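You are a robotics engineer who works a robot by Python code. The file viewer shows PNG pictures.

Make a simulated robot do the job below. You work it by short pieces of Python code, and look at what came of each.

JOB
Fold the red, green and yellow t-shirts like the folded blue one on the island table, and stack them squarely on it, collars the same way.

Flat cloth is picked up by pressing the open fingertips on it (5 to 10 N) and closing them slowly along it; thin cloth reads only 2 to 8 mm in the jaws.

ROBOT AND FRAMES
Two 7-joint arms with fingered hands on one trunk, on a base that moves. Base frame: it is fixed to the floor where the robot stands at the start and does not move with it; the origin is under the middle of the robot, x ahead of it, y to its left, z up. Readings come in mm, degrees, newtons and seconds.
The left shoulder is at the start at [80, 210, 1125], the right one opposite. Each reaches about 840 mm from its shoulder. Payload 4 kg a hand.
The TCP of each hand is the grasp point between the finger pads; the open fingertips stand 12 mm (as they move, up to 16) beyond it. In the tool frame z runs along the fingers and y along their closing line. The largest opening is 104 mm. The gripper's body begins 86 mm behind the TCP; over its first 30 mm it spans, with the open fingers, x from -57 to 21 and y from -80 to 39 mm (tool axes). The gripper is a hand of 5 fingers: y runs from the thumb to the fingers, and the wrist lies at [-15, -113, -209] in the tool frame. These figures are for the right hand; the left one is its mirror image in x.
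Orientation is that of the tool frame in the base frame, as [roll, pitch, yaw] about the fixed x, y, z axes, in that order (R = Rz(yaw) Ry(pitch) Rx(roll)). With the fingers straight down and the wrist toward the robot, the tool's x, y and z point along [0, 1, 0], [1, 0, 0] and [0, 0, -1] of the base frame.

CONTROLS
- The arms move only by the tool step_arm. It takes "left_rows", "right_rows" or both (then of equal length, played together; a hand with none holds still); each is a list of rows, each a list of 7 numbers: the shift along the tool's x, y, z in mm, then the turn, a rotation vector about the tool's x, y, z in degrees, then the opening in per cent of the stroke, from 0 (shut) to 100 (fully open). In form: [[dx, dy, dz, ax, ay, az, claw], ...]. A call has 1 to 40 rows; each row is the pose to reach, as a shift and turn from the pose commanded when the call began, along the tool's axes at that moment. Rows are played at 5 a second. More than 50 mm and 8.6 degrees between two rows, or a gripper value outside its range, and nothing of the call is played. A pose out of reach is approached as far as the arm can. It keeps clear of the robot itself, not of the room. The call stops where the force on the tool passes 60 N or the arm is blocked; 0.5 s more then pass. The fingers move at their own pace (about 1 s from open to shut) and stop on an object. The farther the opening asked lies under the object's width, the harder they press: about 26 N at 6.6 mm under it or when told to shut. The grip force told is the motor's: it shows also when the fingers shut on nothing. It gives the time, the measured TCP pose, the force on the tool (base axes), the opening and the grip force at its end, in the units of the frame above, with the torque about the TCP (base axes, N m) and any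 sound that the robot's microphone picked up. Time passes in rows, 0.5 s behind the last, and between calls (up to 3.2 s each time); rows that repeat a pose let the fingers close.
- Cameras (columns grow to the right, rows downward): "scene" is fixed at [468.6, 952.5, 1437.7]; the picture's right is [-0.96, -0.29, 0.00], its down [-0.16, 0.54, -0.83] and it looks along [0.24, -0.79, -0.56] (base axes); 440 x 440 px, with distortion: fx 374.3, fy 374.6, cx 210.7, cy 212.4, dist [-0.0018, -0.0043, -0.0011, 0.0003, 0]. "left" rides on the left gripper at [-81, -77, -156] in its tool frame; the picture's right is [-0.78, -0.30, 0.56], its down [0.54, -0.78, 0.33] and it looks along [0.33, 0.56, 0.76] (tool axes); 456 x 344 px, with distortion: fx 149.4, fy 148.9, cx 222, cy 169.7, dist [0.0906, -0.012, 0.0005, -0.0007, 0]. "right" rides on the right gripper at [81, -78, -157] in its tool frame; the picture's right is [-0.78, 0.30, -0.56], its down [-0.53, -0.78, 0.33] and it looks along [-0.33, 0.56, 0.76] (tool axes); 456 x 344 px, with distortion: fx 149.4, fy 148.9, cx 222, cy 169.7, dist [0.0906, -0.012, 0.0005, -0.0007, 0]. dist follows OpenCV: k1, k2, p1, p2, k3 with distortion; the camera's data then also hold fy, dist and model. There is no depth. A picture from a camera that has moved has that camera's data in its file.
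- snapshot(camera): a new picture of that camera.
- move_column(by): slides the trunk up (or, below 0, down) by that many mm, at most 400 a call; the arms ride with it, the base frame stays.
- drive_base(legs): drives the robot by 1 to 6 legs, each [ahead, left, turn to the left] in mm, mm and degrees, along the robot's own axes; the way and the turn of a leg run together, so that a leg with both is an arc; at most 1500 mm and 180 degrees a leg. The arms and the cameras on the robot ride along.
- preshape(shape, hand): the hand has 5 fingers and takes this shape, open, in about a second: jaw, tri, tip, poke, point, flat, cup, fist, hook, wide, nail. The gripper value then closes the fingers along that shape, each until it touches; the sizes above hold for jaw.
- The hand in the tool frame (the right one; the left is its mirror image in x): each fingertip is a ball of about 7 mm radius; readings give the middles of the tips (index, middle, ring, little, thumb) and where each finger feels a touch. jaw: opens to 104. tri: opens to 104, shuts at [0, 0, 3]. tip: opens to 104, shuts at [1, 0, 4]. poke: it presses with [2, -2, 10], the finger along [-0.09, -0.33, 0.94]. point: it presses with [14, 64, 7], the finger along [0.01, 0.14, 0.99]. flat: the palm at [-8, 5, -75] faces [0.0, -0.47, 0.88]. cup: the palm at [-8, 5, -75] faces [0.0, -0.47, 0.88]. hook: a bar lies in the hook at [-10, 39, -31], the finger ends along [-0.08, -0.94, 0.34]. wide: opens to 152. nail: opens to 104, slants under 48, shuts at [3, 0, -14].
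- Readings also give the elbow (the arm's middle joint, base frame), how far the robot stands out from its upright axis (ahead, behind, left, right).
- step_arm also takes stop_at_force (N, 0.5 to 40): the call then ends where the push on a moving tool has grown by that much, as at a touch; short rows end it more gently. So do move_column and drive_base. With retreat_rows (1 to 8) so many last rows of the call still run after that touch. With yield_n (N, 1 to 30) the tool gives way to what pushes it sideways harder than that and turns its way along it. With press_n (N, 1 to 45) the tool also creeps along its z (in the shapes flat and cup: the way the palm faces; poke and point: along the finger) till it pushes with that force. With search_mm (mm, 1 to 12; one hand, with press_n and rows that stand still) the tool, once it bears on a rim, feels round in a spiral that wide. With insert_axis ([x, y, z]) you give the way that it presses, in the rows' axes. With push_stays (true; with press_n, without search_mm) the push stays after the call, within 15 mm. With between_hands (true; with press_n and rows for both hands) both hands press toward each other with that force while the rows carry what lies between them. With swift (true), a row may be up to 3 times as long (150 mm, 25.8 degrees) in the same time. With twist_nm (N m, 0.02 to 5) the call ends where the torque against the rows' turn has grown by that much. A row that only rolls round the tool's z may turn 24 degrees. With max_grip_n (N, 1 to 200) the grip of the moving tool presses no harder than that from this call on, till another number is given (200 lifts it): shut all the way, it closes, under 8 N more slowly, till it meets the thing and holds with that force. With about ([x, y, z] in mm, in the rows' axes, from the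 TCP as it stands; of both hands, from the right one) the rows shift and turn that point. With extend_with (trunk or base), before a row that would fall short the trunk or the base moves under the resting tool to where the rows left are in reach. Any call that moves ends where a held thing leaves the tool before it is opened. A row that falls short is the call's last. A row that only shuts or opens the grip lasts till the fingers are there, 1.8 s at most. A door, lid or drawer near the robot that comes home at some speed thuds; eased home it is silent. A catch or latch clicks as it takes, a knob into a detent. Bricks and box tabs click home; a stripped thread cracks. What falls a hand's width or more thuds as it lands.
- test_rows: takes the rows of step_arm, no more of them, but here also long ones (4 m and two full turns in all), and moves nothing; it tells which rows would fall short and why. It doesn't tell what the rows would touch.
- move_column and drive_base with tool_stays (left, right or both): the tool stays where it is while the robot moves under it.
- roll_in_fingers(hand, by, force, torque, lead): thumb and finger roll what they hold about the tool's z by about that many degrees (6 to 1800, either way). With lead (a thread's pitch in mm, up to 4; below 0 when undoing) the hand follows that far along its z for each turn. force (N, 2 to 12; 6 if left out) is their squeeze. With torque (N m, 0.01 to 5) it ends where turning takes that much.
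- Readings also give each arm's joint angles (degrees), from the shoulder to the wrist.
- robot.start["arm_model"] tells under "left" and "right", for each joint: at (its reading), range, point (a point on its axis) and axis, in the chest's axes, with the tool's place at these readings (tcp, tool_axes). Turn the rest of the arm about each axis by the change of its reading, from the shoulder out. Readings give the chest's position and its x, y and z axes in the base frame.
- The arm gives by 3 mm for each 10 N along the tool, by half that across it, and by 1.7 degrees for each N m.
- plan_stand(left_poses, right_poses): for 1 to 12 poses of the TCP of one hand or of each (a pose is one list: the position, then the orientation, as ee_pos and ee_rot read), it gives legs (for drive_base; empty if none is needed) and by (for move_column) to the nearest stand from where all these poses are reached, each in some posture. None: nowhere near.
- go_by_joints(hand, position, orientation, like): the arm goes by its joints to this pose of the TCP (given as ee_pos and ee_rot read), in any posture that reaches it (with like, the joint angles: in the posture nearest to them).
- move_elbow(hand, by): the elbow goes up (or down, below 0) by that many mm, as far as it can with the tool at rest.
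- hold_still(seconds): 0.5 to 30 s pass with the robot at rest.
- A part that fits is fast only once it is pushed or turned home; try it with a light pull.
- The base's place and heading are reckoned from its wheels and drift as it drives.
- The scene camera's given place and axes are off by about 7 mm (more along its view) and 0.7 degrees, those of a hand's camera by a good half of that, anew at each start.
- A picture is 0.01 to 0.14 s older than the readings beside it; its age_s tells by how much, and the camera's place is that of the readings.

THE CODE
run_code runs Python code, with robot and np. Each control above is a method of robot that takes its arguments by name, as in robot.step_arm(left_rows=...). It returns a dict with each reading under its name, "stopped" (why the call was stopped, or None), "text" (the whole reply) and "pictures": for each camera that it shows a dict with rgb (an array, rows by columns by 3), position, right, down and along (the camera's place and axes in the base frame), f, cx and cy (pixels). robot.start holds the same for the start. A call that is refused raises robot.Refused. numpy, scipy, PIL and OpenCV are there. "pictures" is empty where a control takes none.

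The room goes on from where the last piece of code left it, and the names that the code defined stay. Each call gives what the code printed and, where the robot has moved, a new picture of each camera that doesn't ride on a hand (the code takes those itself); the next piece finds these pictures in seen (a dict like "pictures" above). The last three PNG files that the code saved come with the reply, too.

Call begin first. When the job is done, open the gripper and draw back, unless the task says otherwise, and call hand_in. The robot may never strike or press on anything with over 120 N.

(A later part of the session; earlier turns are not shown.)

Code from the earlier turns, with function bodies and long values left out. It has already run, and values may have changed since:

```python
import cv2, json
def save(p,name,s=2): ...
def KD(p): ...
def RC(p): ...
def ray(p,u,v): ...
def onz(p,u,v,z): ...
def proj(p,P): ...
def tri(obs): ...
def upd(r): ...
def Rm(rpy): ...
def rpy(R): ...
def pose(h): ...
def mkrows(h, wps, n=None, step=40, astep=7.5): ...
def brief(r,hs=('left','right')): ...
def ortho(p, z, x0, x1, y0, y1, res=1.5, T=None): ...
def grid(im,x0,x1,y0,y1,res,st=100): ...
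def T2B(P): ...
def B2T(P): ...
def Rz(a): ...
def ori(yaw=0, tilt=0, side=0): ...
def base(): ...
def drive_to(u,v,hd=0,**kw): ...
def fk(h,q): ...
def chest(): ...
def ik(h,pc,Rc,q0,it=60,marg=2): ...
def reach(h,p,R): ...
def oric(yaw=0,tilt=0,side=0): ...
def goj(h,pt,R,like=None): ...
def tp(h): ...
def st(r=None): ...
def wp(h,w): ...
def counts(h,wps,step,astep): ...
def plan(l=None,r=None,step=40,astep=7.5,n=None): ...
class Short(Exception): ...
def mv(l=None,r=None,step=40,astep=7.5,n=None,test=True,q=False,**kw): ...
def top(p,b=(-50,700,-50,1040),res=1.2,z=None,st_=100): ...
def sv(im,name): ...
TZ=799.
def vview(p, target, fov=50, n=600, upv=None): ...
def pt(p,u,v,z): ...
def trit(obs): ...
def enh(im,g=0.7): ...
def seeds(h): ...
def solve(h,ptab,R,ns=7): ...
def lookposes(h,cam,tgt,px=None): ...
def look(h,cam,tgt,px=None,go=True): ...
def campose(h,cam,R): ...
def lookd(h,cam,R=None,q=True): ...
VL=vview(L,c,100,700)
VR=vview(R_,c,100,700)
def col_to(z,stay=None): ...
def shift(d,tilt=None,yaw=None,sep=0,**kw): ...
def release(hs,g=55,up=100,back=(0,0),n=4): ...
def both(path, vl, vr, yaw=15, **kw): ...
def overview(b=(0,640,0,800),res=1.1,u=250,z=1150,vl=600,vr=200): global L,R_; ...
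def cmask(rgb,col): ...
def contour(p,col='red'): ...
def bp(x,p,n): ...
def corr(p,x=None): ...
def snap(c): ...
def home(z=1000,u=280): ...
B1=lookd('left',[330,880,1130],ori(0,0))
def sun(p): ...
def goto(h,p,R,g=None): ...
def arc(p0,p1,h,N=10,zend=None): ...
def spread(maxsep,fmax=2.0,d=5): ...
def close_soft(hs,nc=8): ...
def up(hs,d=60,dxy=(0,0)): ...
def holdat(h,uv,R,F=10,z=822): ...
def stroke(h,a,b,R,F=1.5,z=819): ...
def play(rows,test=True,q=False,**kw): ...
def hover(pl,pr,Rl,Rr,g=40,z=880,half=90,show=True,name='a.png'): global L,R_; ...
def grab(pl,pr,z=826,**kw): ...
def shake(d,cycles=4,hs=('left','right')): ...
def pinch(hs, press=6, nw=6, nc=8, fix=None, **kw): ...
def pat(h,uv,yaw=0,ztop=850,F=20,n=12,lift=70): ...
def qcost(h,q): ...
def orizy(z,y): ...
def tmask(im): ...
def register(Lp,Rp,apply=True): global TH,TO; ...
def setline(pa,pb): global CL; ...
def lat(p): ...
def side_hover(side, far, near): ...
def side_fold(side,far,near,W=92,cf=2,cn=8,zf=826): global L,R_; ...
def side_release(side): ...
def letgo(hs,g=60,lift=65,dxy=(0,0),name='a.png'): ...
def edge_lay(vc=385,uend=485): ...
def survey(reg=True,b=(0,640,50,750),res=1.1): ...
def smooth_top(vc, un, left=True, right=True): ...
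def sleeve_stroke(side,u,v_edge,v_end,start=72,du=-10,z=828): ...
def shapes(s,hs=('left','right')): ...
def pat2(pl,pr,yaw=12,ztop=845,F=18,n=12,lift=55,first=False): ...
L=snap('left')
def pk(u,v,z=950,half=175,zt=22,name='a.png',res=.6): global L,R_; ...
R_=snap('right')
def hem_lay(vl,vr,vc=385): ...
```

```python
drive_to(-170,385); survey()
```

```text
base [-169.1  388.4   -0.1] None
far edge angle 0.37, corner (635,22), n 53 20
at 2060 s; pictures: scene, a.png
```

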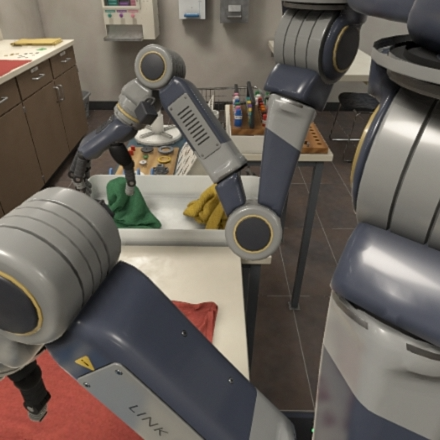

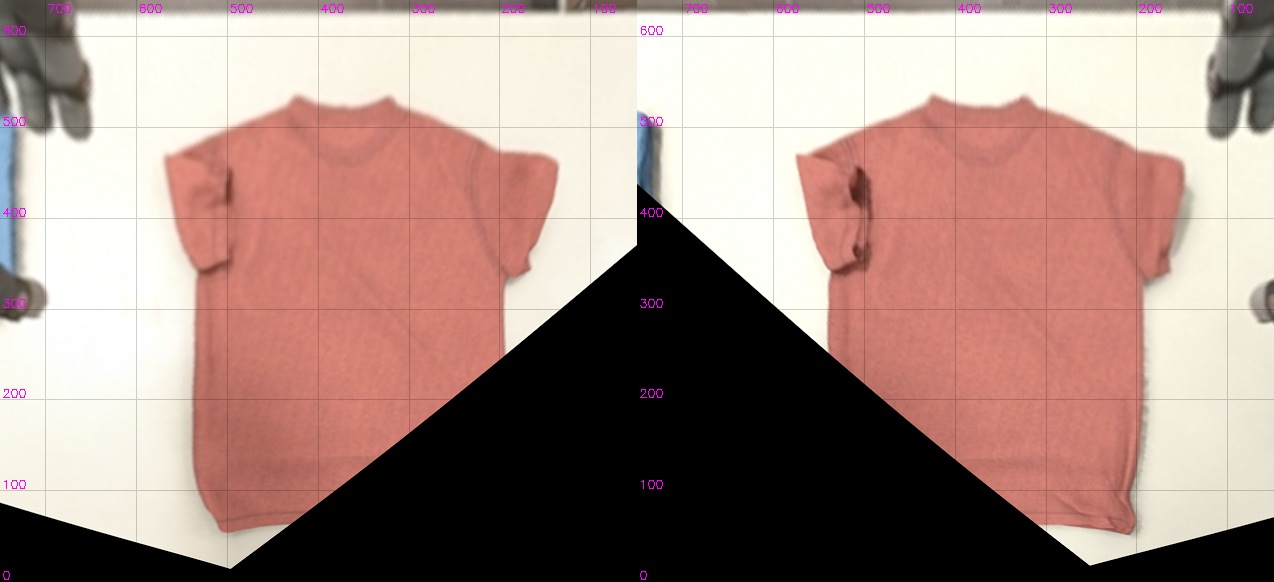

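```python
setline([100,364],[533,371]);col_to(1240)
side_hover(1,[447,553],[92,521])
```

```text
at 2073 s; pictures: scene, a.png
```

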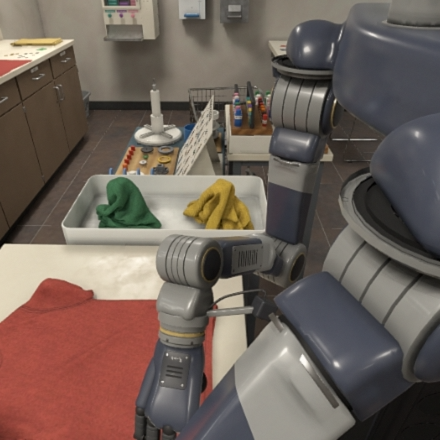

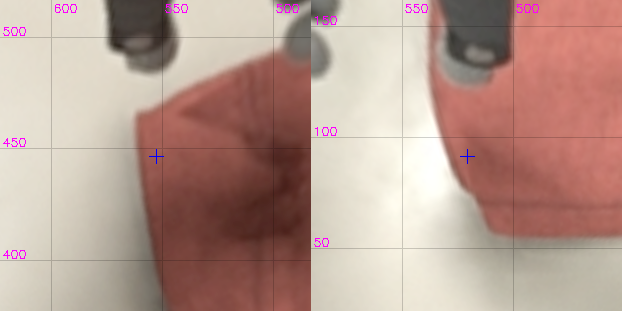

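```python
side_fold(1,[446,551],[86,517],cf=0,cn=7,zf=830)
```

```text
pinched [('l', array([448., 538., 813.]), 9.2, 6.4), ('r', array([ 84., 507., 811.]), 9.7, 7.4)]
left d 159 land [449. 394.]
right d 131 land [ 87. 431.]
  l [449.7 393.9 826.6] F [-0.2, 0.1, 0.4] open 7.1 grip 14.4 q [ -3  64 -48  21  66 -68 -66]
  r [ 87.2 428.9 818.6] F [-0.4, -0.3, -0.7] open 3.5 grip 14.2 q [-48 -18  14 107  52 -55 -62]
at 2085 s; pictures: scene, a.png
```

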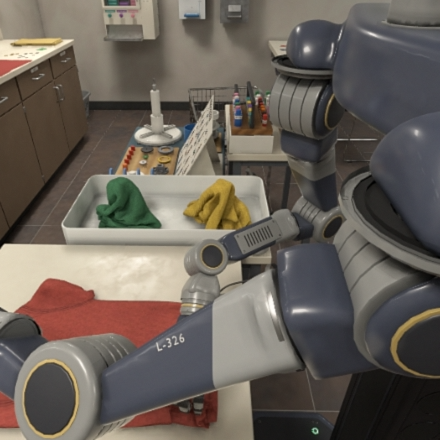

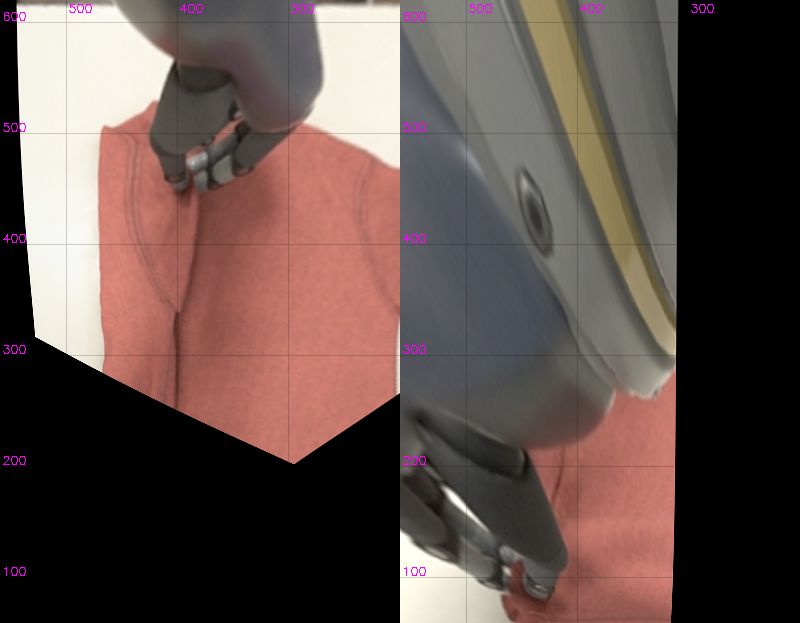

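```python
mv(l=[([450,381,829],None)],r=[([87,422,822],None)],n=[4],q=True,test=False)
letgo(['left','right'],g=55,lift=110,dxy={'left':(-20,-15),'right':(0,-20)})
```

```text
at 2092 s; pictures: scene, a.png
```

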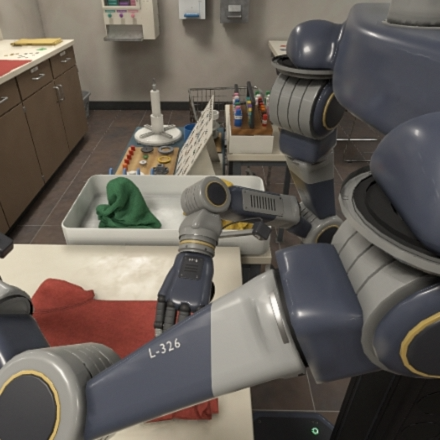

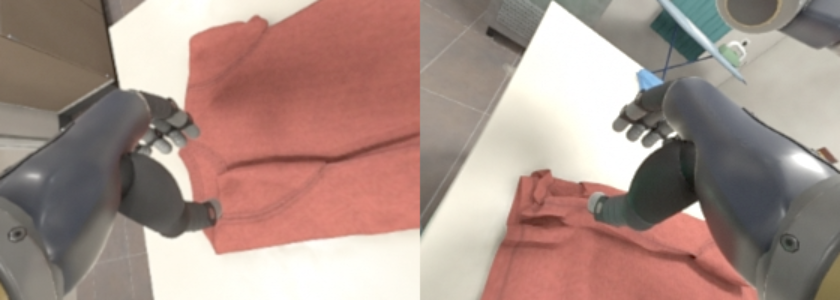

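```python
survey(reg=False,b=(20,570,100,540),res=.85)
```

```text
at 2100 s; pictures: scene, a.png
```

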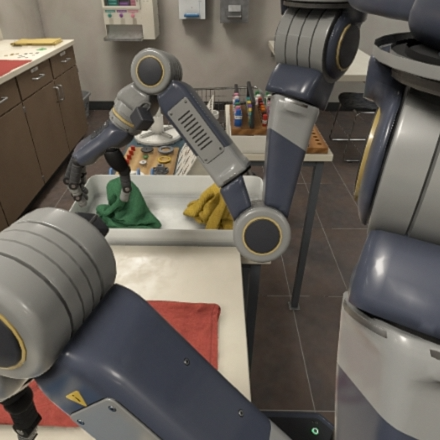

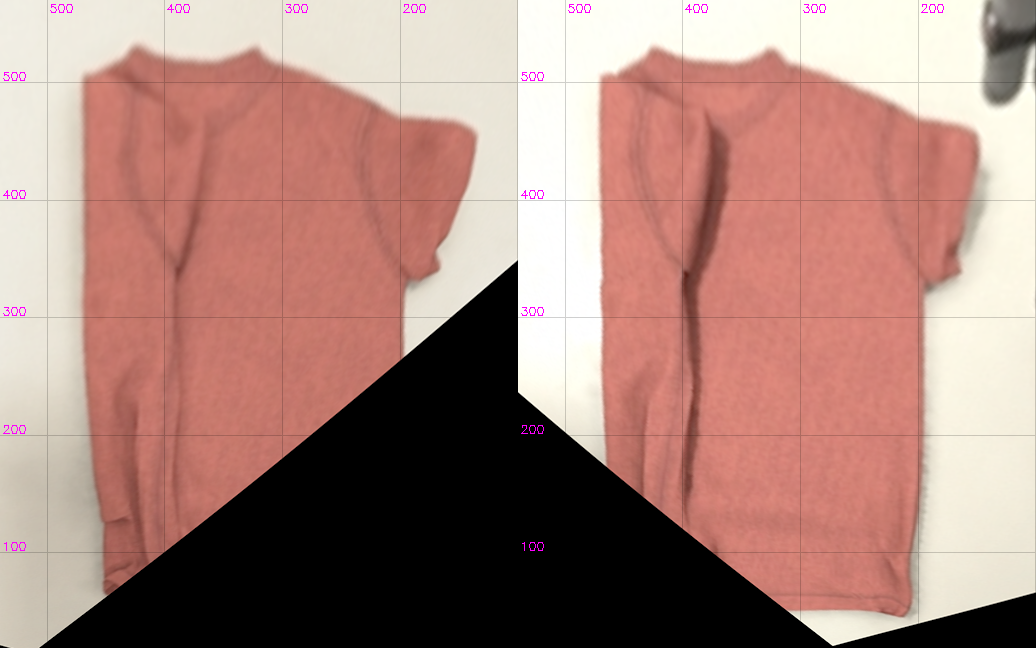

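```python
setline([100,372],[530,377]);col_to(1240)
side_hover(-1,[440,161],[72,214]);import shutil;shutil.copy('a.png','b.png')
side_fold(-1,[440,161],[72,214],W=91,cf=1,cn=4,zf=832)
```

```text
pinched [('l', array([ 71., 226., 811.]), 8.5, 5.8), ('r', array([444., 173., 813.]), 9.0, 5.5)]
right d 193 land [437. 385.]
left d 136 land [ 71. 317.]
  l [ 70.  318.8 820. ] F [0.2, -0.4, -0.2] open 6.5 grip 14.2 q [  62   46 -139  111   30  -18   -1]
  r [437.  386.2 828.7] F [-0.2, -0.5, 0.2] open 5.3 grip 13.4 q [-23  64  37  18  -9 -72 -76]
at 2124 s; pictures: scene, b.png, a.png
```

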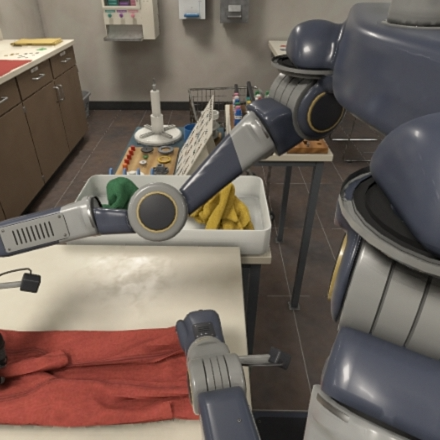

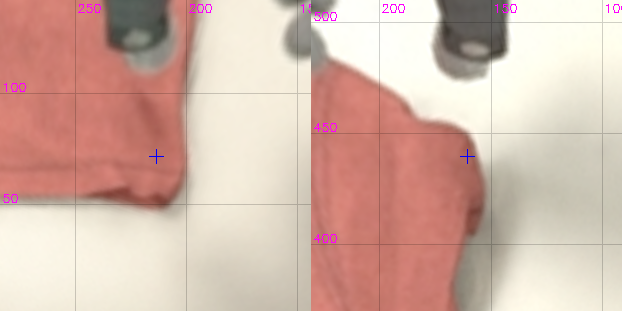

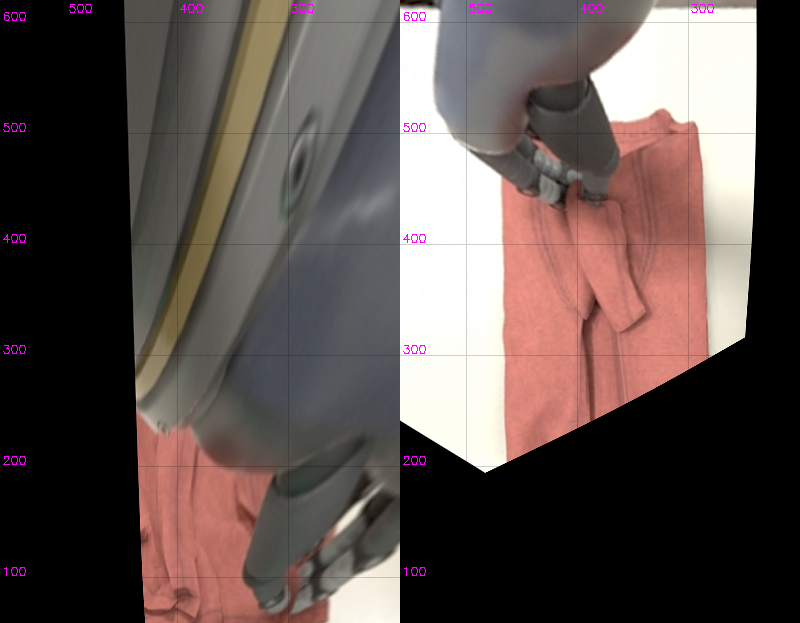

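```python
mv(l=[([70,337,824],None)],r=[(None,None)],n=[4],q=True,test=False)
letgo(['left','right'],g=55,lift=110,dxy={'right':(-20,15),'left':(0,20)})
```

```text
at 2131 s; pictures: scene, a.png
```

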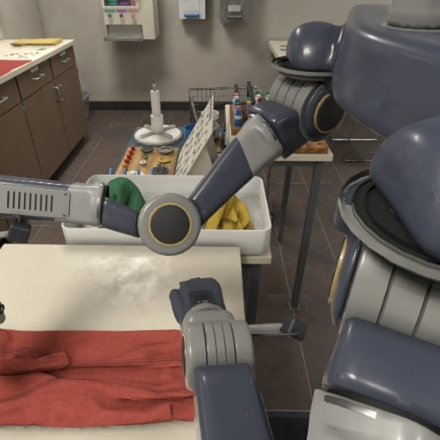

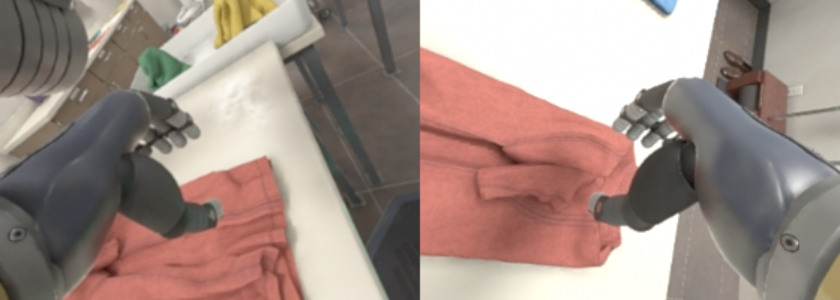

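```python
up(['left','right'],30);col_to(1250);home();shapes('flat')
pat2([475,452],[475,302],first=True)
pat2([385,448],[385,302]);pat2(None,[430,385],yaw=12) if False else None
mv(l=[([380,560,860],None)],q=True);pat2(None,[440,388]);pat2(None,[360,385])
mv(r=[([330,300,860],None)],q=True)
drive_to(-360,378)
pat2([270,450],[270,298],ztop=835)
pat2([180,448],[180,296],ztop=835)
pat2([95,442],[95,294],ztop=835)
up(['left','right'],110);shapes('jaw')
drive_to(-290,378)
col_to(1300);home();overview(z=1000,u=200,b=(20,570,220,540),res=.85,vl=540,vr=210)
```

```text
pat [(-2, 30.7), (-1, 22.1)] pat [(-1, 20.2), (-1, 16.4)] pat [(0, 21.5)] pat [(-2, 18.3)] base [-359.3  374.1    0.1] None
pat [(-1, 16.8), (-2, 17.4)] pat [(0, 17.5), (0, 6.7)] pat [(-6, 17.9), (-5, 17.4)] base [-288.9  381.9    0.3] None
at 2212 s; pictures: scene, a.png
```

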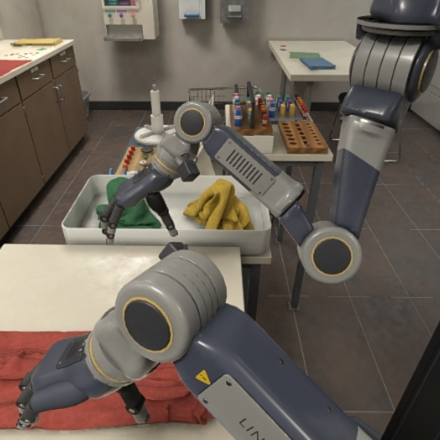

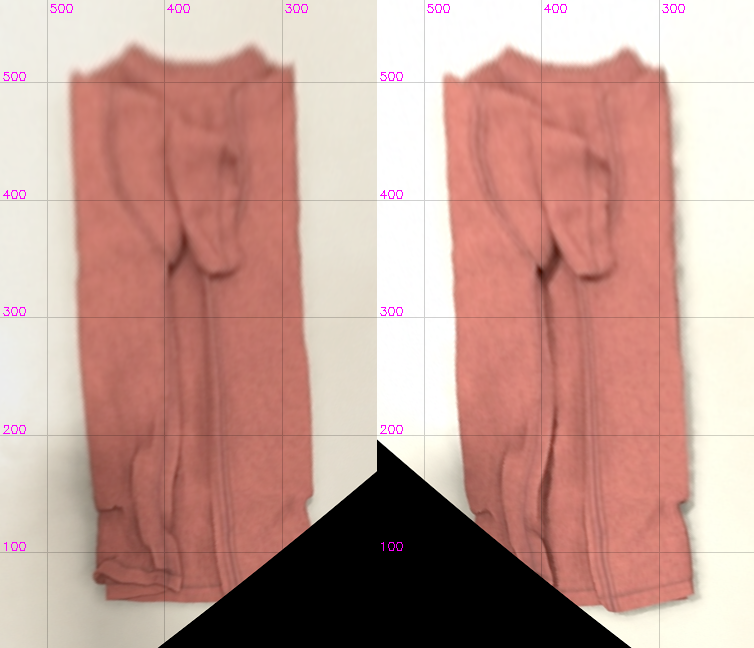

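```python
def hem_up(ml,mr,dv,uend,W=69):
    # ml,mr: marks; dv: centre line's v at the shoulders
    hover(ml,mr,ori(-20,12),ori(20,12),g=44,z=890,show=False)
    grab(ml,mr,z=828,nw=7,press=7,nc=9)
    a,b=tp('left'),tp('right');u0=(a[0]+b[0])/2;c0=(a[1]+b[1])/2;hw=(a[1]-b[1])/2+4;Ln=uend-u0
    def P(f,z,t,off=0):
        c=c0+(dv-c0)*f;u=u0+Ln*f-off;e=(a[0]-b[0])/2*(1-f)
        return ([u+e,c+hw,z],ori(-20,t)),([u-e,c-hw,z],ori(20,t))
    ps=[P(.03,865,12),P(.18,935,5),P(.35,965,0)]
    mv(l=[p[0] for p in ps],r=[p[1] for p in ps],step=15,q=True)
    upd(robot.drive_base(legs=[[135,0,0]]))
    ps=[P(.8,930,-5),P(.95,868,-12)]
    mv(l=[p[0] for p in ps],r=[p[1] for p in ps],step=15)
    global L,R_
    L=snap('left');R_=snap('right');b_=(uend-240,uend+110,dv-140,dv+140);sv(enh(np.hstack([top(L,b_,.7,z=TZ+8,st_=50),top(R_,b_,.7,z=TZ+8,st_=50)])),'a.png')
col_to(1260);hem_up([84,431],[79,294],385,480)
```

```text
pinched [('l', array([ 86., 428., 812.]), 14.4, 7.4), ('r', array([ 82., 297., 811.]), 13.3, 8.6)]
  l [458.9 452.3 868.5] F [-0.5, -1.3, 0.1] open 11.4 grip 13.6 q [ 13  55 -60  56  39 -66  13]
  r [460.2 315.1 868.1] F [-0.2, 0.9, -0.1] open 6.6 grip 13.8 q [-34  51  48  56 -25 -71 -26]
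at 2234 s; pictures: scene, a.png
```

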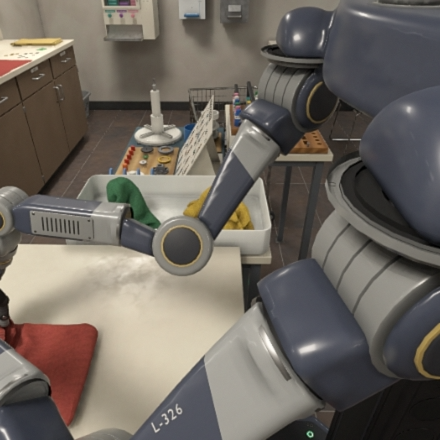

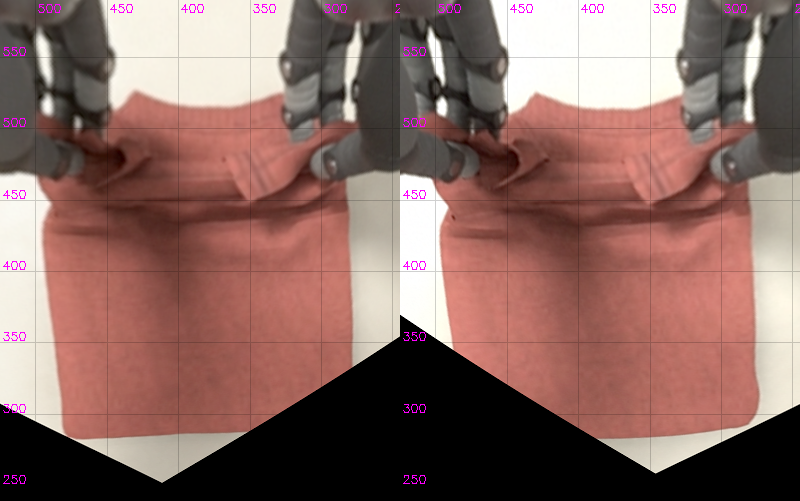

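```python
mv(l=[([485,451,838],ori(-20,-14))],r=[([483,315,838],ori(20,-14))],step=10,q=True)
letgo(['left','right'],g=50,lift=100,dxy=(8,0),name='b.png')
```

```text
at 2240 s; pictures: scene, b.png
```

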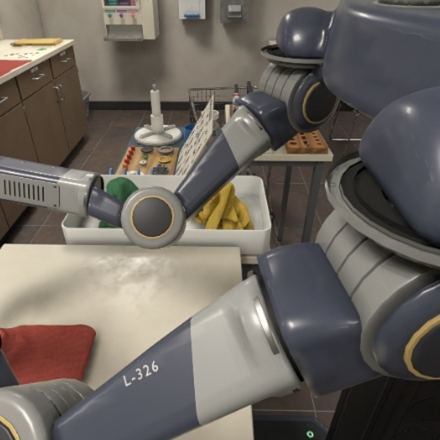

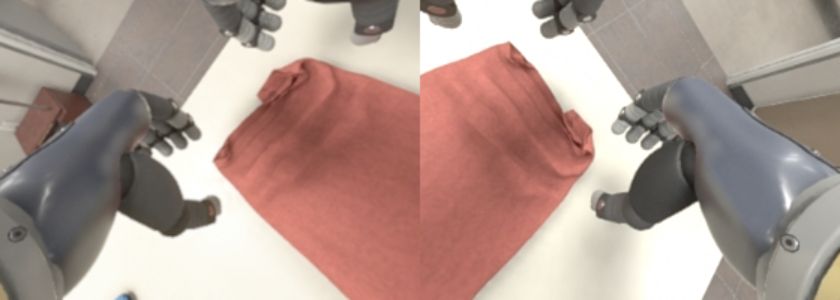

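```python
pk(420,383)
```

```text
at 2242 s; pictures: scene, a.png
```

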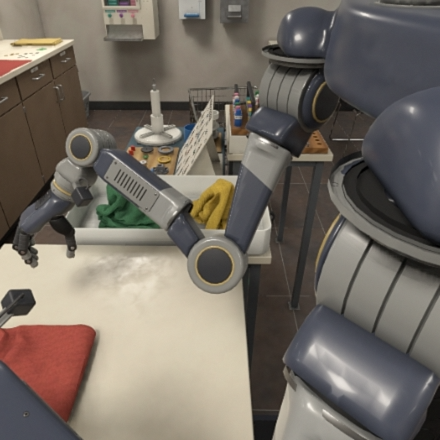

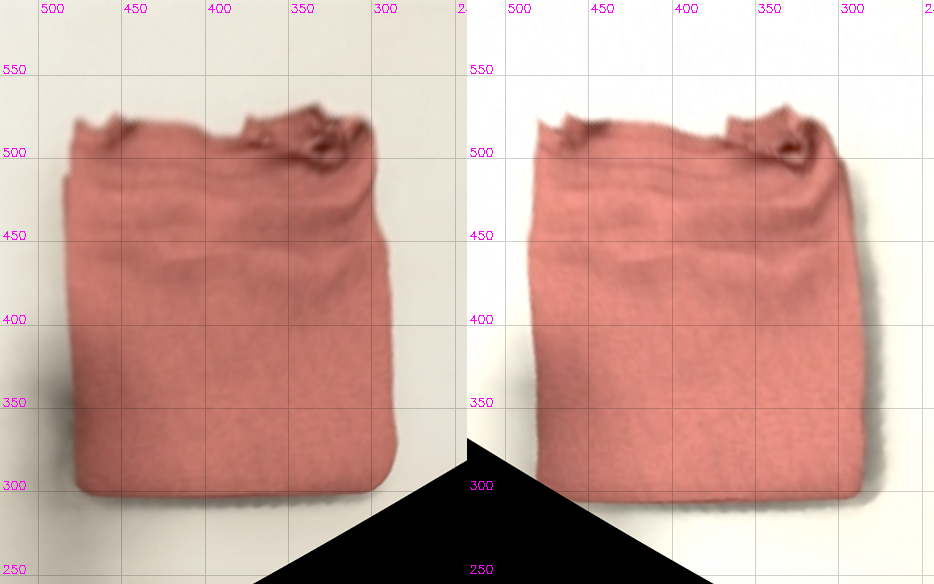

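```python
def pat_packet(uf,uh,vc,ztop=850,F=18,mid=True):
    shapes('flat')
    pat2([uh-15,vc+72],[uh-15,vc-72],ztop=ztop+5,first=True,F=F)
    if mid: pat2([(uh+uf)/2,vc+75],[(uh+uf)/2,vc-75],ztop=ztop,F=F)
    pat2([uf+20,vc+72],[uf+20,vc-72],ztop=ztop,F=F)
    up(['left','right'],120);shapes('jaw')
drive_to(-220,385);pat_packet(297,522,386)
col_to(1300);home()
drive_to(-200,620)
L=lookd('left',[-60,800,1100],ori(30,-10));sv(enh(grid(ortho(L,0,-300,300,600,1200,res=1.5,T=T2B),-300,300,600,1200,1.5)),'a.png')
```

```text
base [-223.1  387.    -0.3] None
pat [(3, 17.5), (3, 18.7)] pat [(2, 25.6), (3, 19.3)] pat [(-4, 17.5), (-3, 41.7)] base [-198.9  612.7    0.3] None
Traceback (most recent call last):
  File "code27", line 7, in lookd
    mv(**{h[0]:w},q=q);return snap(h)
    ~~^^^^^^^^^^^^^^^^
  File "code11", line 29, in mv
    return play(plan(l,r,step,astep,n),test,q,**kw)
  File "code65", line 4, in play
    res=_play0(rows,test,q,**kw)
  File "code11", line 23, in play
    if 'fall short' in t: raise Short(t.split('fingertips at')[0])
                          ^^^^^^^^^^^^^^^^^^^^^^^^^^^^^^^^^^^^^^^^
Short: left hand would fall short: row 8, 9 (row 8: the arm would meet the robot's body; short by 33.0 mm and 4.0 degrees; another posture of the arm reaches the last pose; with extend_with the robot looks for a place from which the rows are in reach)
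left
at 2282 s; pictures: scene
```

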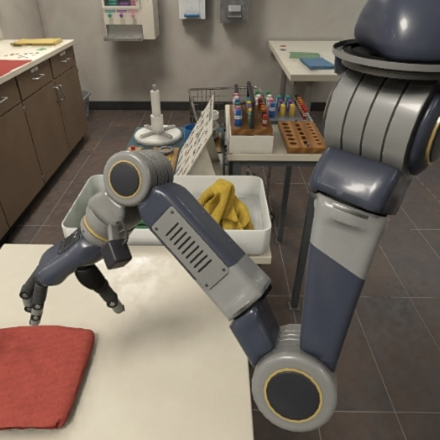

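```python
Lg=look('left',[-150,1000,1100],[30,900,0]);sv(enh(grid(ortho(Lg,0,-400,200,550,1150,res=1.5,T=T2B),-400,200,550,1150,1.5)),'a.png')
home()
B1=lookd('left',[300,850,1130],ori(10,0));sv(top(B1,(240,660,680,1000),0.7,z=TZ+12,st_=50),'b.png');print(base())
```

```text
Traceback (most recent call last):
  File "code172", line 2, in <module>
    Lg=look('left',[-150,1000,1100],[30,900,0]);sv(enh(grid(ortho(Lg,0,-400,200,550,1150,res=1.5,T=T2B),-400,200,550,1150,1.5)),'a.png')
  File "code22", line 36, in look
    k,p,R,q=o[0];print('look',h,round(k,1),p.round(),q.round())
            ~^^^
IndexError: list index out of range
at 2282 s; pictures: none, as the robot has not moved
```

```python
r=drive_to(-85,598,12);col_to(1260)
B1=lookd('left',[300,850,1130],ori(10,0));sv(top(B1,(240,660,680,1000),0.7,z=TZ+12,st_=50),'b.png');print(base())
goto('left',[275,904,1085],ori(-15,5));goto('right',[275,768,1085],ori(15,5));st()
path=[(275,1065,0),(310,1042,-6),(375,997,-12),(440,927,-16),(480,872,-18),(490,848,-18)]
rows=plan(l=[([u,904,z],ori(-15,t)) for u,z,t in path],r=[([u,768,z],ori(15,t)) for u,z,t in path],step=12)
print(robot.test_rows(**rows)['text'][:600])
```

```text
base [-88.6 598.5  11.8] None
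[-88.63750795 598.48634944  11.7638822 ]
  l [ 275.3  904.6 1083.4] F [1.0, -0.7, -0.2] open 101.7 grip 0.1 q [ 77  66 -69 125  70 -79  12]
  r [ 275.4  768.8 1085.7] F [-1.1, -0.3, 0.3] open 103.8 grip 0.1 q [-86  48  37 106 -58 -99  14]
every row is in reach
left fingertips at the last pose, as now bent (base frame): [[853.0, 1221.0, 828.0], [853.0, 1238.0, 827.0], [854.0, 1255.0, 830.0], [853.0, 1269.0, 849.0], [741.0, 1219.0, 866.0]]
right fingertips at the last pose, as now bent (base frame): [[886.0, 1131.0, 826.0], [895.0, 1117.0, 825.0], [906.0, 1105.0, 829.0], [918.0, 1093.0, 848.0], [796.0, 1062.0, 864.0]]
at 2291 s; pictures: scene, b.png
```

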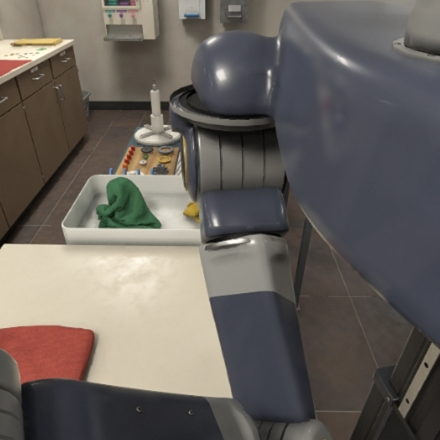

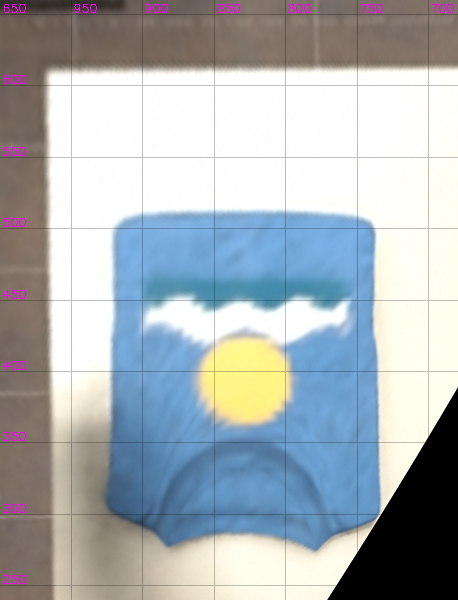

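```python
col_to(1290);home();drive_to(-170,400,0)
goto('left',[312,454,900],ori(-15,0),40);goto('right',[312,314,900],ori(15,0),40)
hover([312,454],[312,314],ori(-15,0),ori(15,0),g=40,z=900,half=65)
```

```text
base [-165.7  401.1    0.3] None
at 2308 s; pictures: scene, a.png
```

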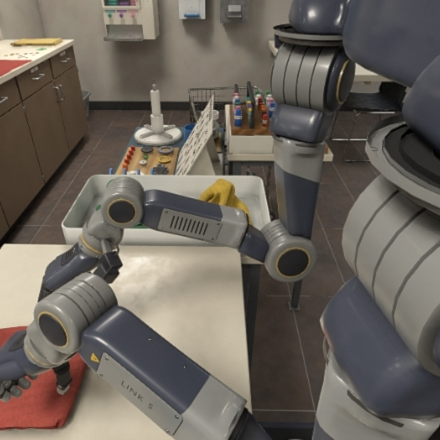

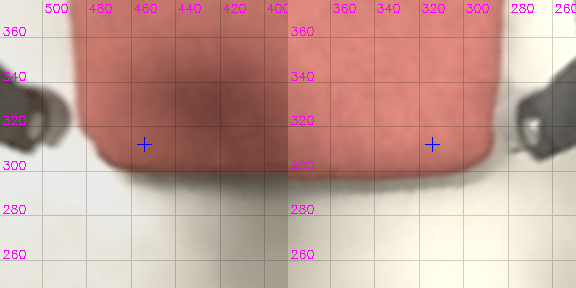

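```python
def peel(ml,mr,z=832):
    grab(ml,mr,z=z,nw=8,press=8,nc=9)
    a,b=tp('left'),tp('right');u=(a[0]+b[0])/2
    both([(u+12,870,0),(u+75,965,0),(u+125,1035,8),(u+110,1095,8)],a[1],b[1],yaw=15,step=15)
    global L,R_
    L=snap('left');R_=snap('right');sv(enh(np.hstack([L['rgb'],R_['rgb']])),'a.png')
peel([309,454],[308,314])
```

```text
pinched [('l', array([310., 453., 817.]), 11.5, 8.4), ('r', array([310., 317., 818.]), 13.0, 9.9)]
  l [ 421.9  454.9 1090.4] F [0.6, -0.5, 0.5] open 9.3 grip 14.3 q [  4  48 -30  91  14 -89  16]
  r [ 421.6  314.5 1087.7] F [-0.5, 1.0, -1.1] open 10.1 grip 13.8 q [-37  48  38  94 -16 -89 -23]
at 2320 s; pictures: scene, a.png
```

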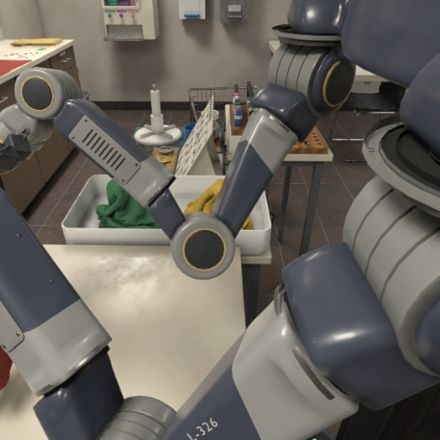

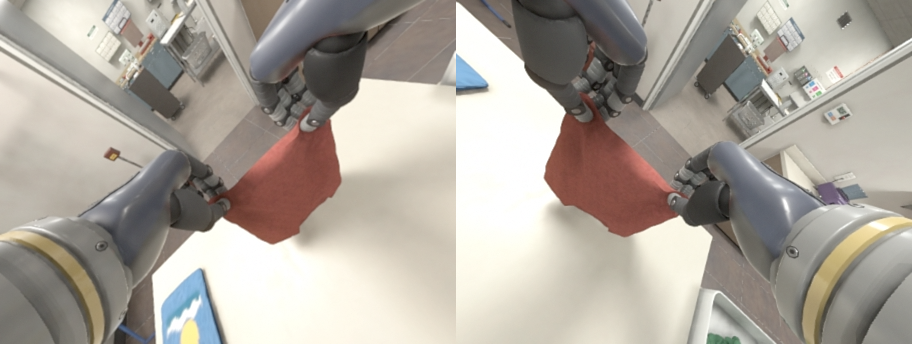

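```python
def to_stack(vs,z=1095,u=275):
    hw=(tp('left')[1]-tp('right')[1])/2;b=base()
    both([(b[0]+430,z,8)],b[1]+20+hw,b[1]+20-hw,yaw=15,step=12,q=True)
    drive_to(-88,598,12)
    both([(u,z,3)],vs+hw,vs-hw,yaw=15,step=10)
    upd(robot.hold_still(seconds=1))
    global L,R_,VL,VR
    L=snap('left');R_=snap('right');c=[u+20,vs,830]
    VL=vview(L,c,50,560,[1,0,0]);VR=vview(R_,c,50,560,[1,0,0]);sv(enh(np.hstack([VL['rgb'],VR['rgb']]),.6),'a.png')
    return hw
hw=to_stack(829.5)
```

```text
base [-84.6 594.   12.3] None
  l [ 275.2  898.8 1092.6] F [0.9, 0.0, -0.2] open 9.3 grip 14.1 q [  34   31  -17  124   40 -114  -15]
  r [ 273.9  759.8 1094.6] F [-0.9, 1.0, -0.9] open 8.9 grip 13.4 q [ -74   41   23  106  -46 -106   21]
at 2332 s; pictures: scene, a.png
```

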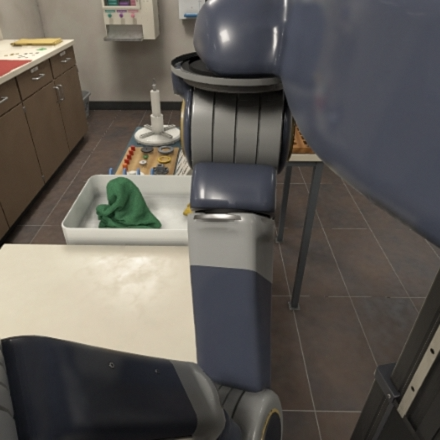

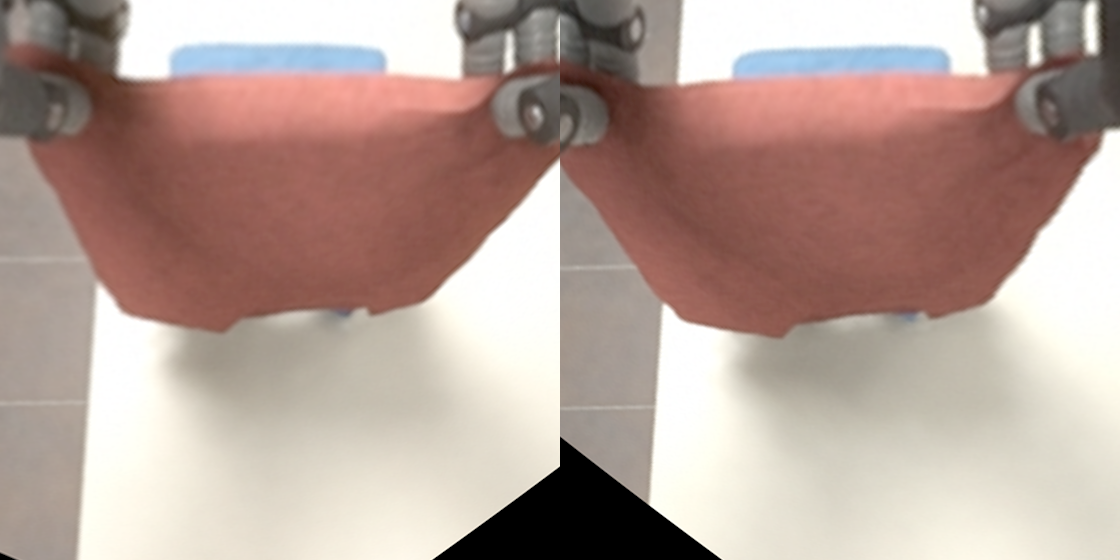

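```python
for V,o,pts in((VL,0,dict(bl=(171,70),br=(385,70),bfar=(278,44),bneck=(345,317))),(VR,560,dict(bl=(734,72),br=(950,68),bfar=(842,48),bneck=(912,322)))):
    print({k:pt(V,p[0]-o,p[1],811)[:2].round() for k,p in pts.items()})
for V,o,pts in((VL,0,dict(shl=(121,311),nl=(224,332),nr=(368,314),shr=(423,302))),(VR,560,dict(shl=(678,316),nl=(783,337),nr=(930,318),shr=(990,302)))):
    print({k:pt(V,p[0]-o,p[1],880)[:2].round() for k,p in pts.items()})
```

```text
{'bl': array([483., 921.]), 'br': array([487., 740.]), 'bfar': array([511., 831.]), 'bneck': array([272., 781.])}
{'bl': array([487., 921.]), 'br': array([486., 737.]), 'bfar': array([508., 828.]), 'bneck': array([268., 777.])}
{'shl': array([260., 930.]), 'nl': array([247., 865.]), 'nr': array([258., 775.]), 'shr': array([266., 740.])}
{'shl': array([257., 931.]), 'nl': array([243., 863.]), 'nr': array([255., 771.]), 'shr': array([265., 734.])}
at 2332 s; pictures: none, as the robot has not moved
```

```python
def lay(u0,uend,vs,hw,zs,hang=233):
    # u0: hands' u at first touch; zs: top of the stack
    R=uend-u0;zt=zs+hang;ze=zs+35
    path=[(u0-3,zt+20,2),(u0+6,zt-4,0)]+[(u0+R*f,ze+(zt-ze)*g,t) for f,g,t in((.22,.87,-6),(.53,.65,-12),(.81,.34,-16),(.97,.1,-18),(1,0,-18))]
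    col_to(1260+max(0,zs-813)*0.6,stay='both')
    both(path,vs+hw,vs-hw,yaw=15,step=10)
    global L,R_
    L=snap('left');R_=snap('right');b_=(230,560,690,970);sv(enh(np.hstack([top(L,b_,.6,z=zs+15,st_=50),top(R_,b_,.6,z=zs+15,st_=50)])),'a.png')
lay(294,487,828,hw,812)
```

```text
l [484.9 899.6 846.7] F [0.9, -1.7, 1.2] open 9.2 grip 14.2 q [ 16  53 -41  44  37 -71 -16]
  r [487.1 757.4 848.1] F [-0.5, 1.5, 1.8] open 8.9 grip 14.1 q [-38  55  36  39 -34 -69  14]
at 2342 s; pictures: scene, a.png
```

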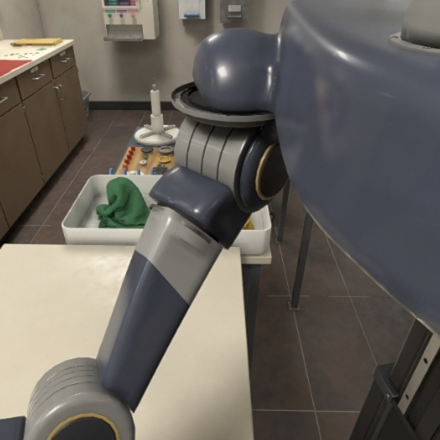

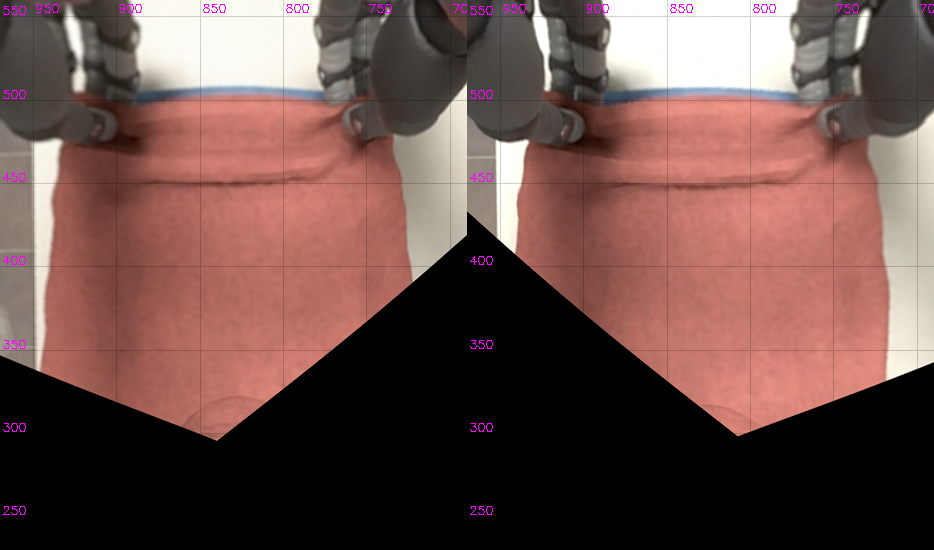

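```python
shift([12,0,2],step=4,q=True,test=False)
letgo(['left','right'],g=48,lift=100,dxy=(8,0),name='b.png')
```

```text
at 2347 s; pictures: scene, b.png
```

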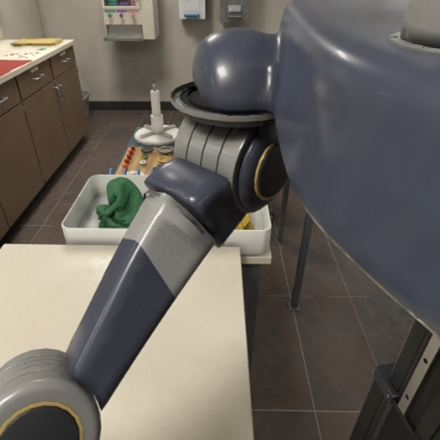

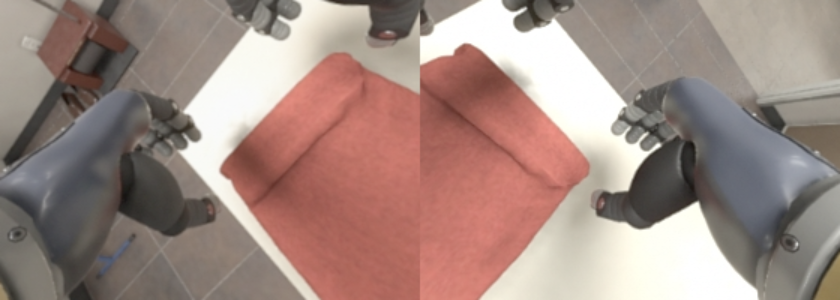

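```python
def stack_view(zt,vs=829):
    global L,R_,SV
    mv(l=[([350,vs+165,1000],ori(-20))],r=[([350,vs-165,1000],ori(20))],q=True)
    L=snap('left');R_=snap('right');b_=(230,560,vs-140,vs+140)
    ims=[top(L,b_,.6,z=zt,st_=50),top(R_,b_,.6,z=zt,st_=50)]
    SV=lookd('right',[250,vs-290,990],ori(50,10));ims.append(cv2.resize(vview(SV,[390,vs,820],55,450)['rgb'],(550,550)))
    sv(enh(np.hstack([i[:550] for i in ims])),'a.png')
stack_view(835)
```

```text
at 2352 s; pictures: scene, a.png
```

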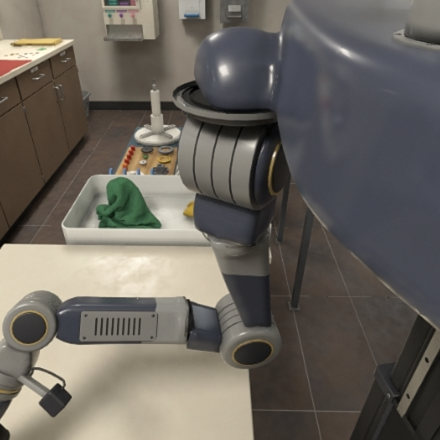

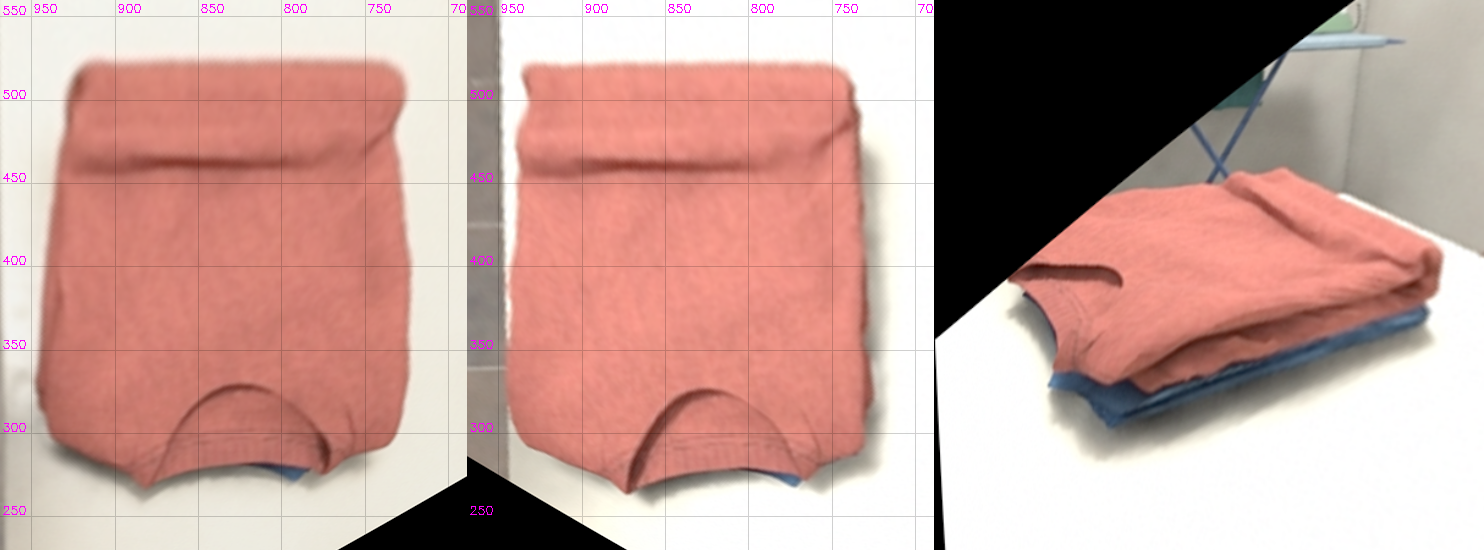

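```python
def pat_stack(ztop,vs=830,F=14,hwid=72):
    up(['left','right'],40);drive_to(-190,640,15);col_to(1270);home();shapes('flat')
    pat2([490,vs+hwid],[490,vs-hwid],ztop=ztop,first=True,F=F,n=14)
    pat2([405,vs+hwid],[405,vs-hwid],ztop=ztop,F=F,n=14)
    pat2([325,vs+hwid],[325,vs-hwid],ztop=ztop,F=F,n=14)
    up(['left','right'],130);shapes('jaw')
pat_stack(862);stack_view(830)
```

```text
base [-192.3  642.    14.8] None
pat [(25, 14.6), (25, 13.2)] pat [(23, 16.3), (22, 13.2)] pat [(16, 14.2), (16, 12.3)]
at 2395 s; pictures: scene, a.png
```

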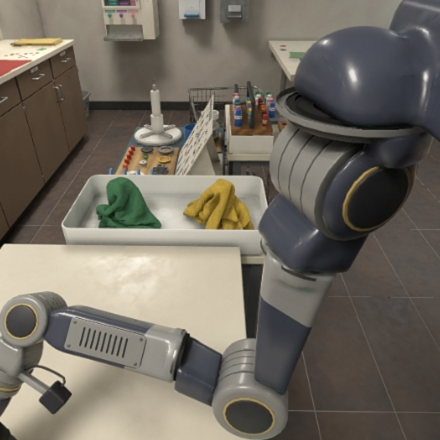

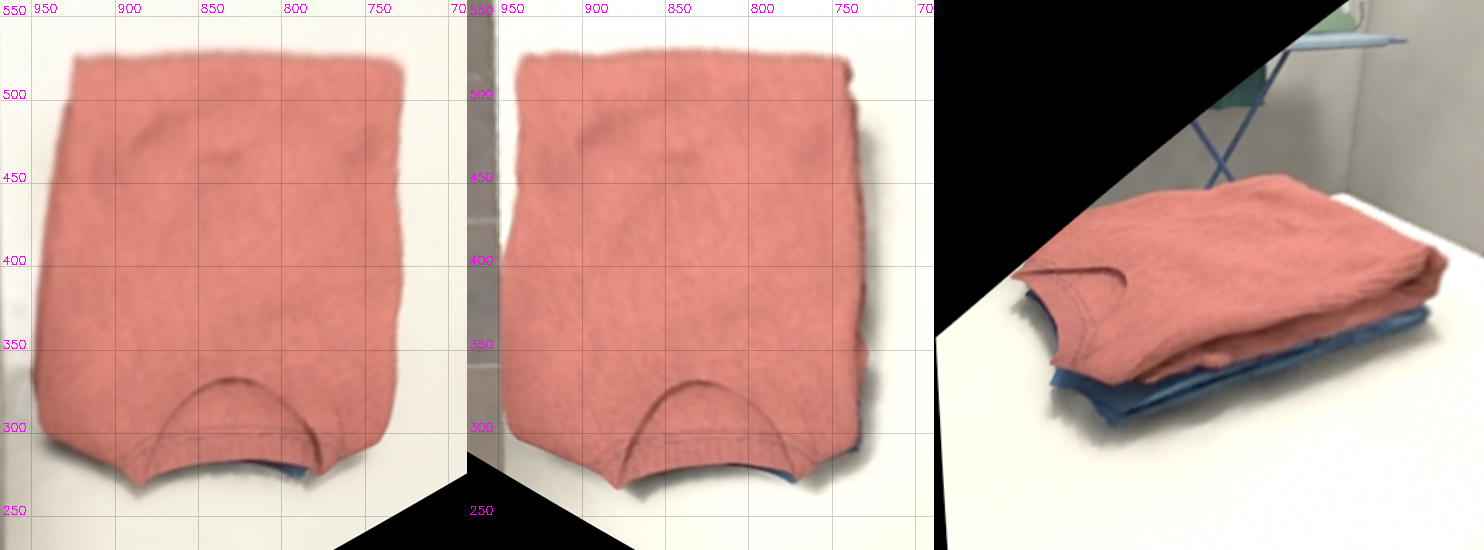

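```python
col_to(1330);home();drive_to(-190,380,0);drive_to(-190,360,-28)
goto('left',[300,330,1050],ori(-40,0))
goto('right',campose('right',[230,-170,1150],ori(0,0)),ori(0,0));A=snap('right')
B=lookd('right',[200,-20,1120],ori(-20,0))
c=[340,-150,760]; VA=vview(A,c,50,550,[1,0,0]); VB=vview(B,c,50,550,[1,0,0]); sv(enh(np.hstack([VA['rgb'],VB['rgb']]),.6),'a.png')
```

```text
base [-192.   381.9    0.3] None
base [-186.1  359.9  -28. ] None
at 2413 s; pictures: scene, a.png
```

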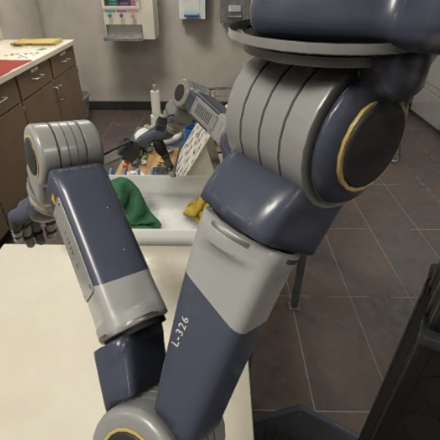

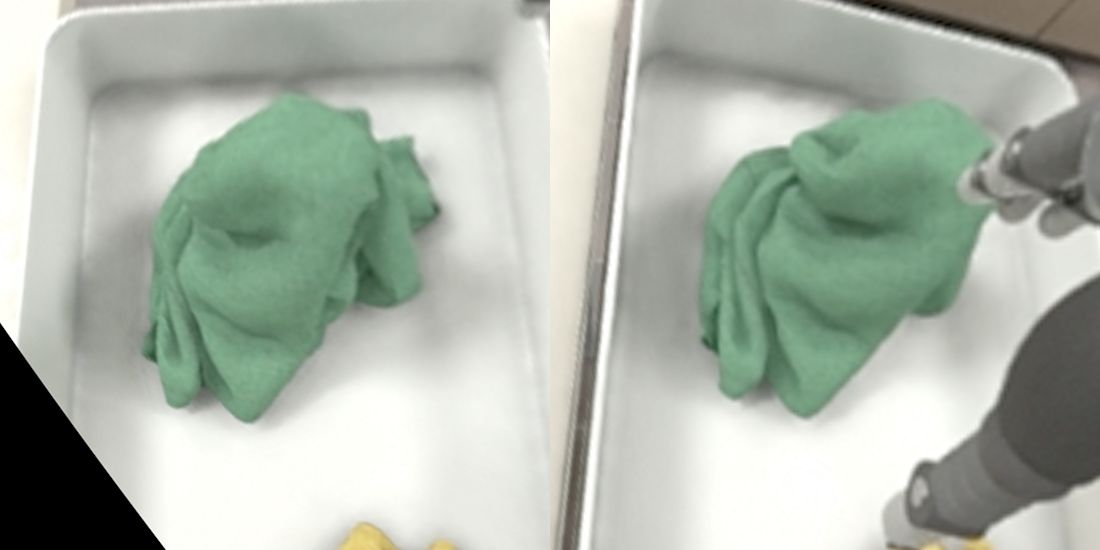

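```python
print(trit([(VA,250,420),(VB,258,415)]),trit([(VA,290,97),(VB,385,102)]),trit([(VA,178,405),(VB,185,397)]),trit([(VA,395,303),(VB,385,314)]))
S=snap('scene');print(trit([(VA,95,88),(VB,98,58)]))
```

```text
(array([ 243.4, -134.9,  771.5]), [0.2, 0.2]) (array([ 393.4, -163.9,  893.2]), [0.1, 0.1]) (array([252.3, -89.4, 772. ]), [0.1, 0.1]) (array([ 317.2, -228.9,  769.6]), [0.1, 0.1])
(array([480.9, -17.4, 770.1]), [2.3, 2.3])
at 2413 s; pictures: none, as the robot has not moved
```

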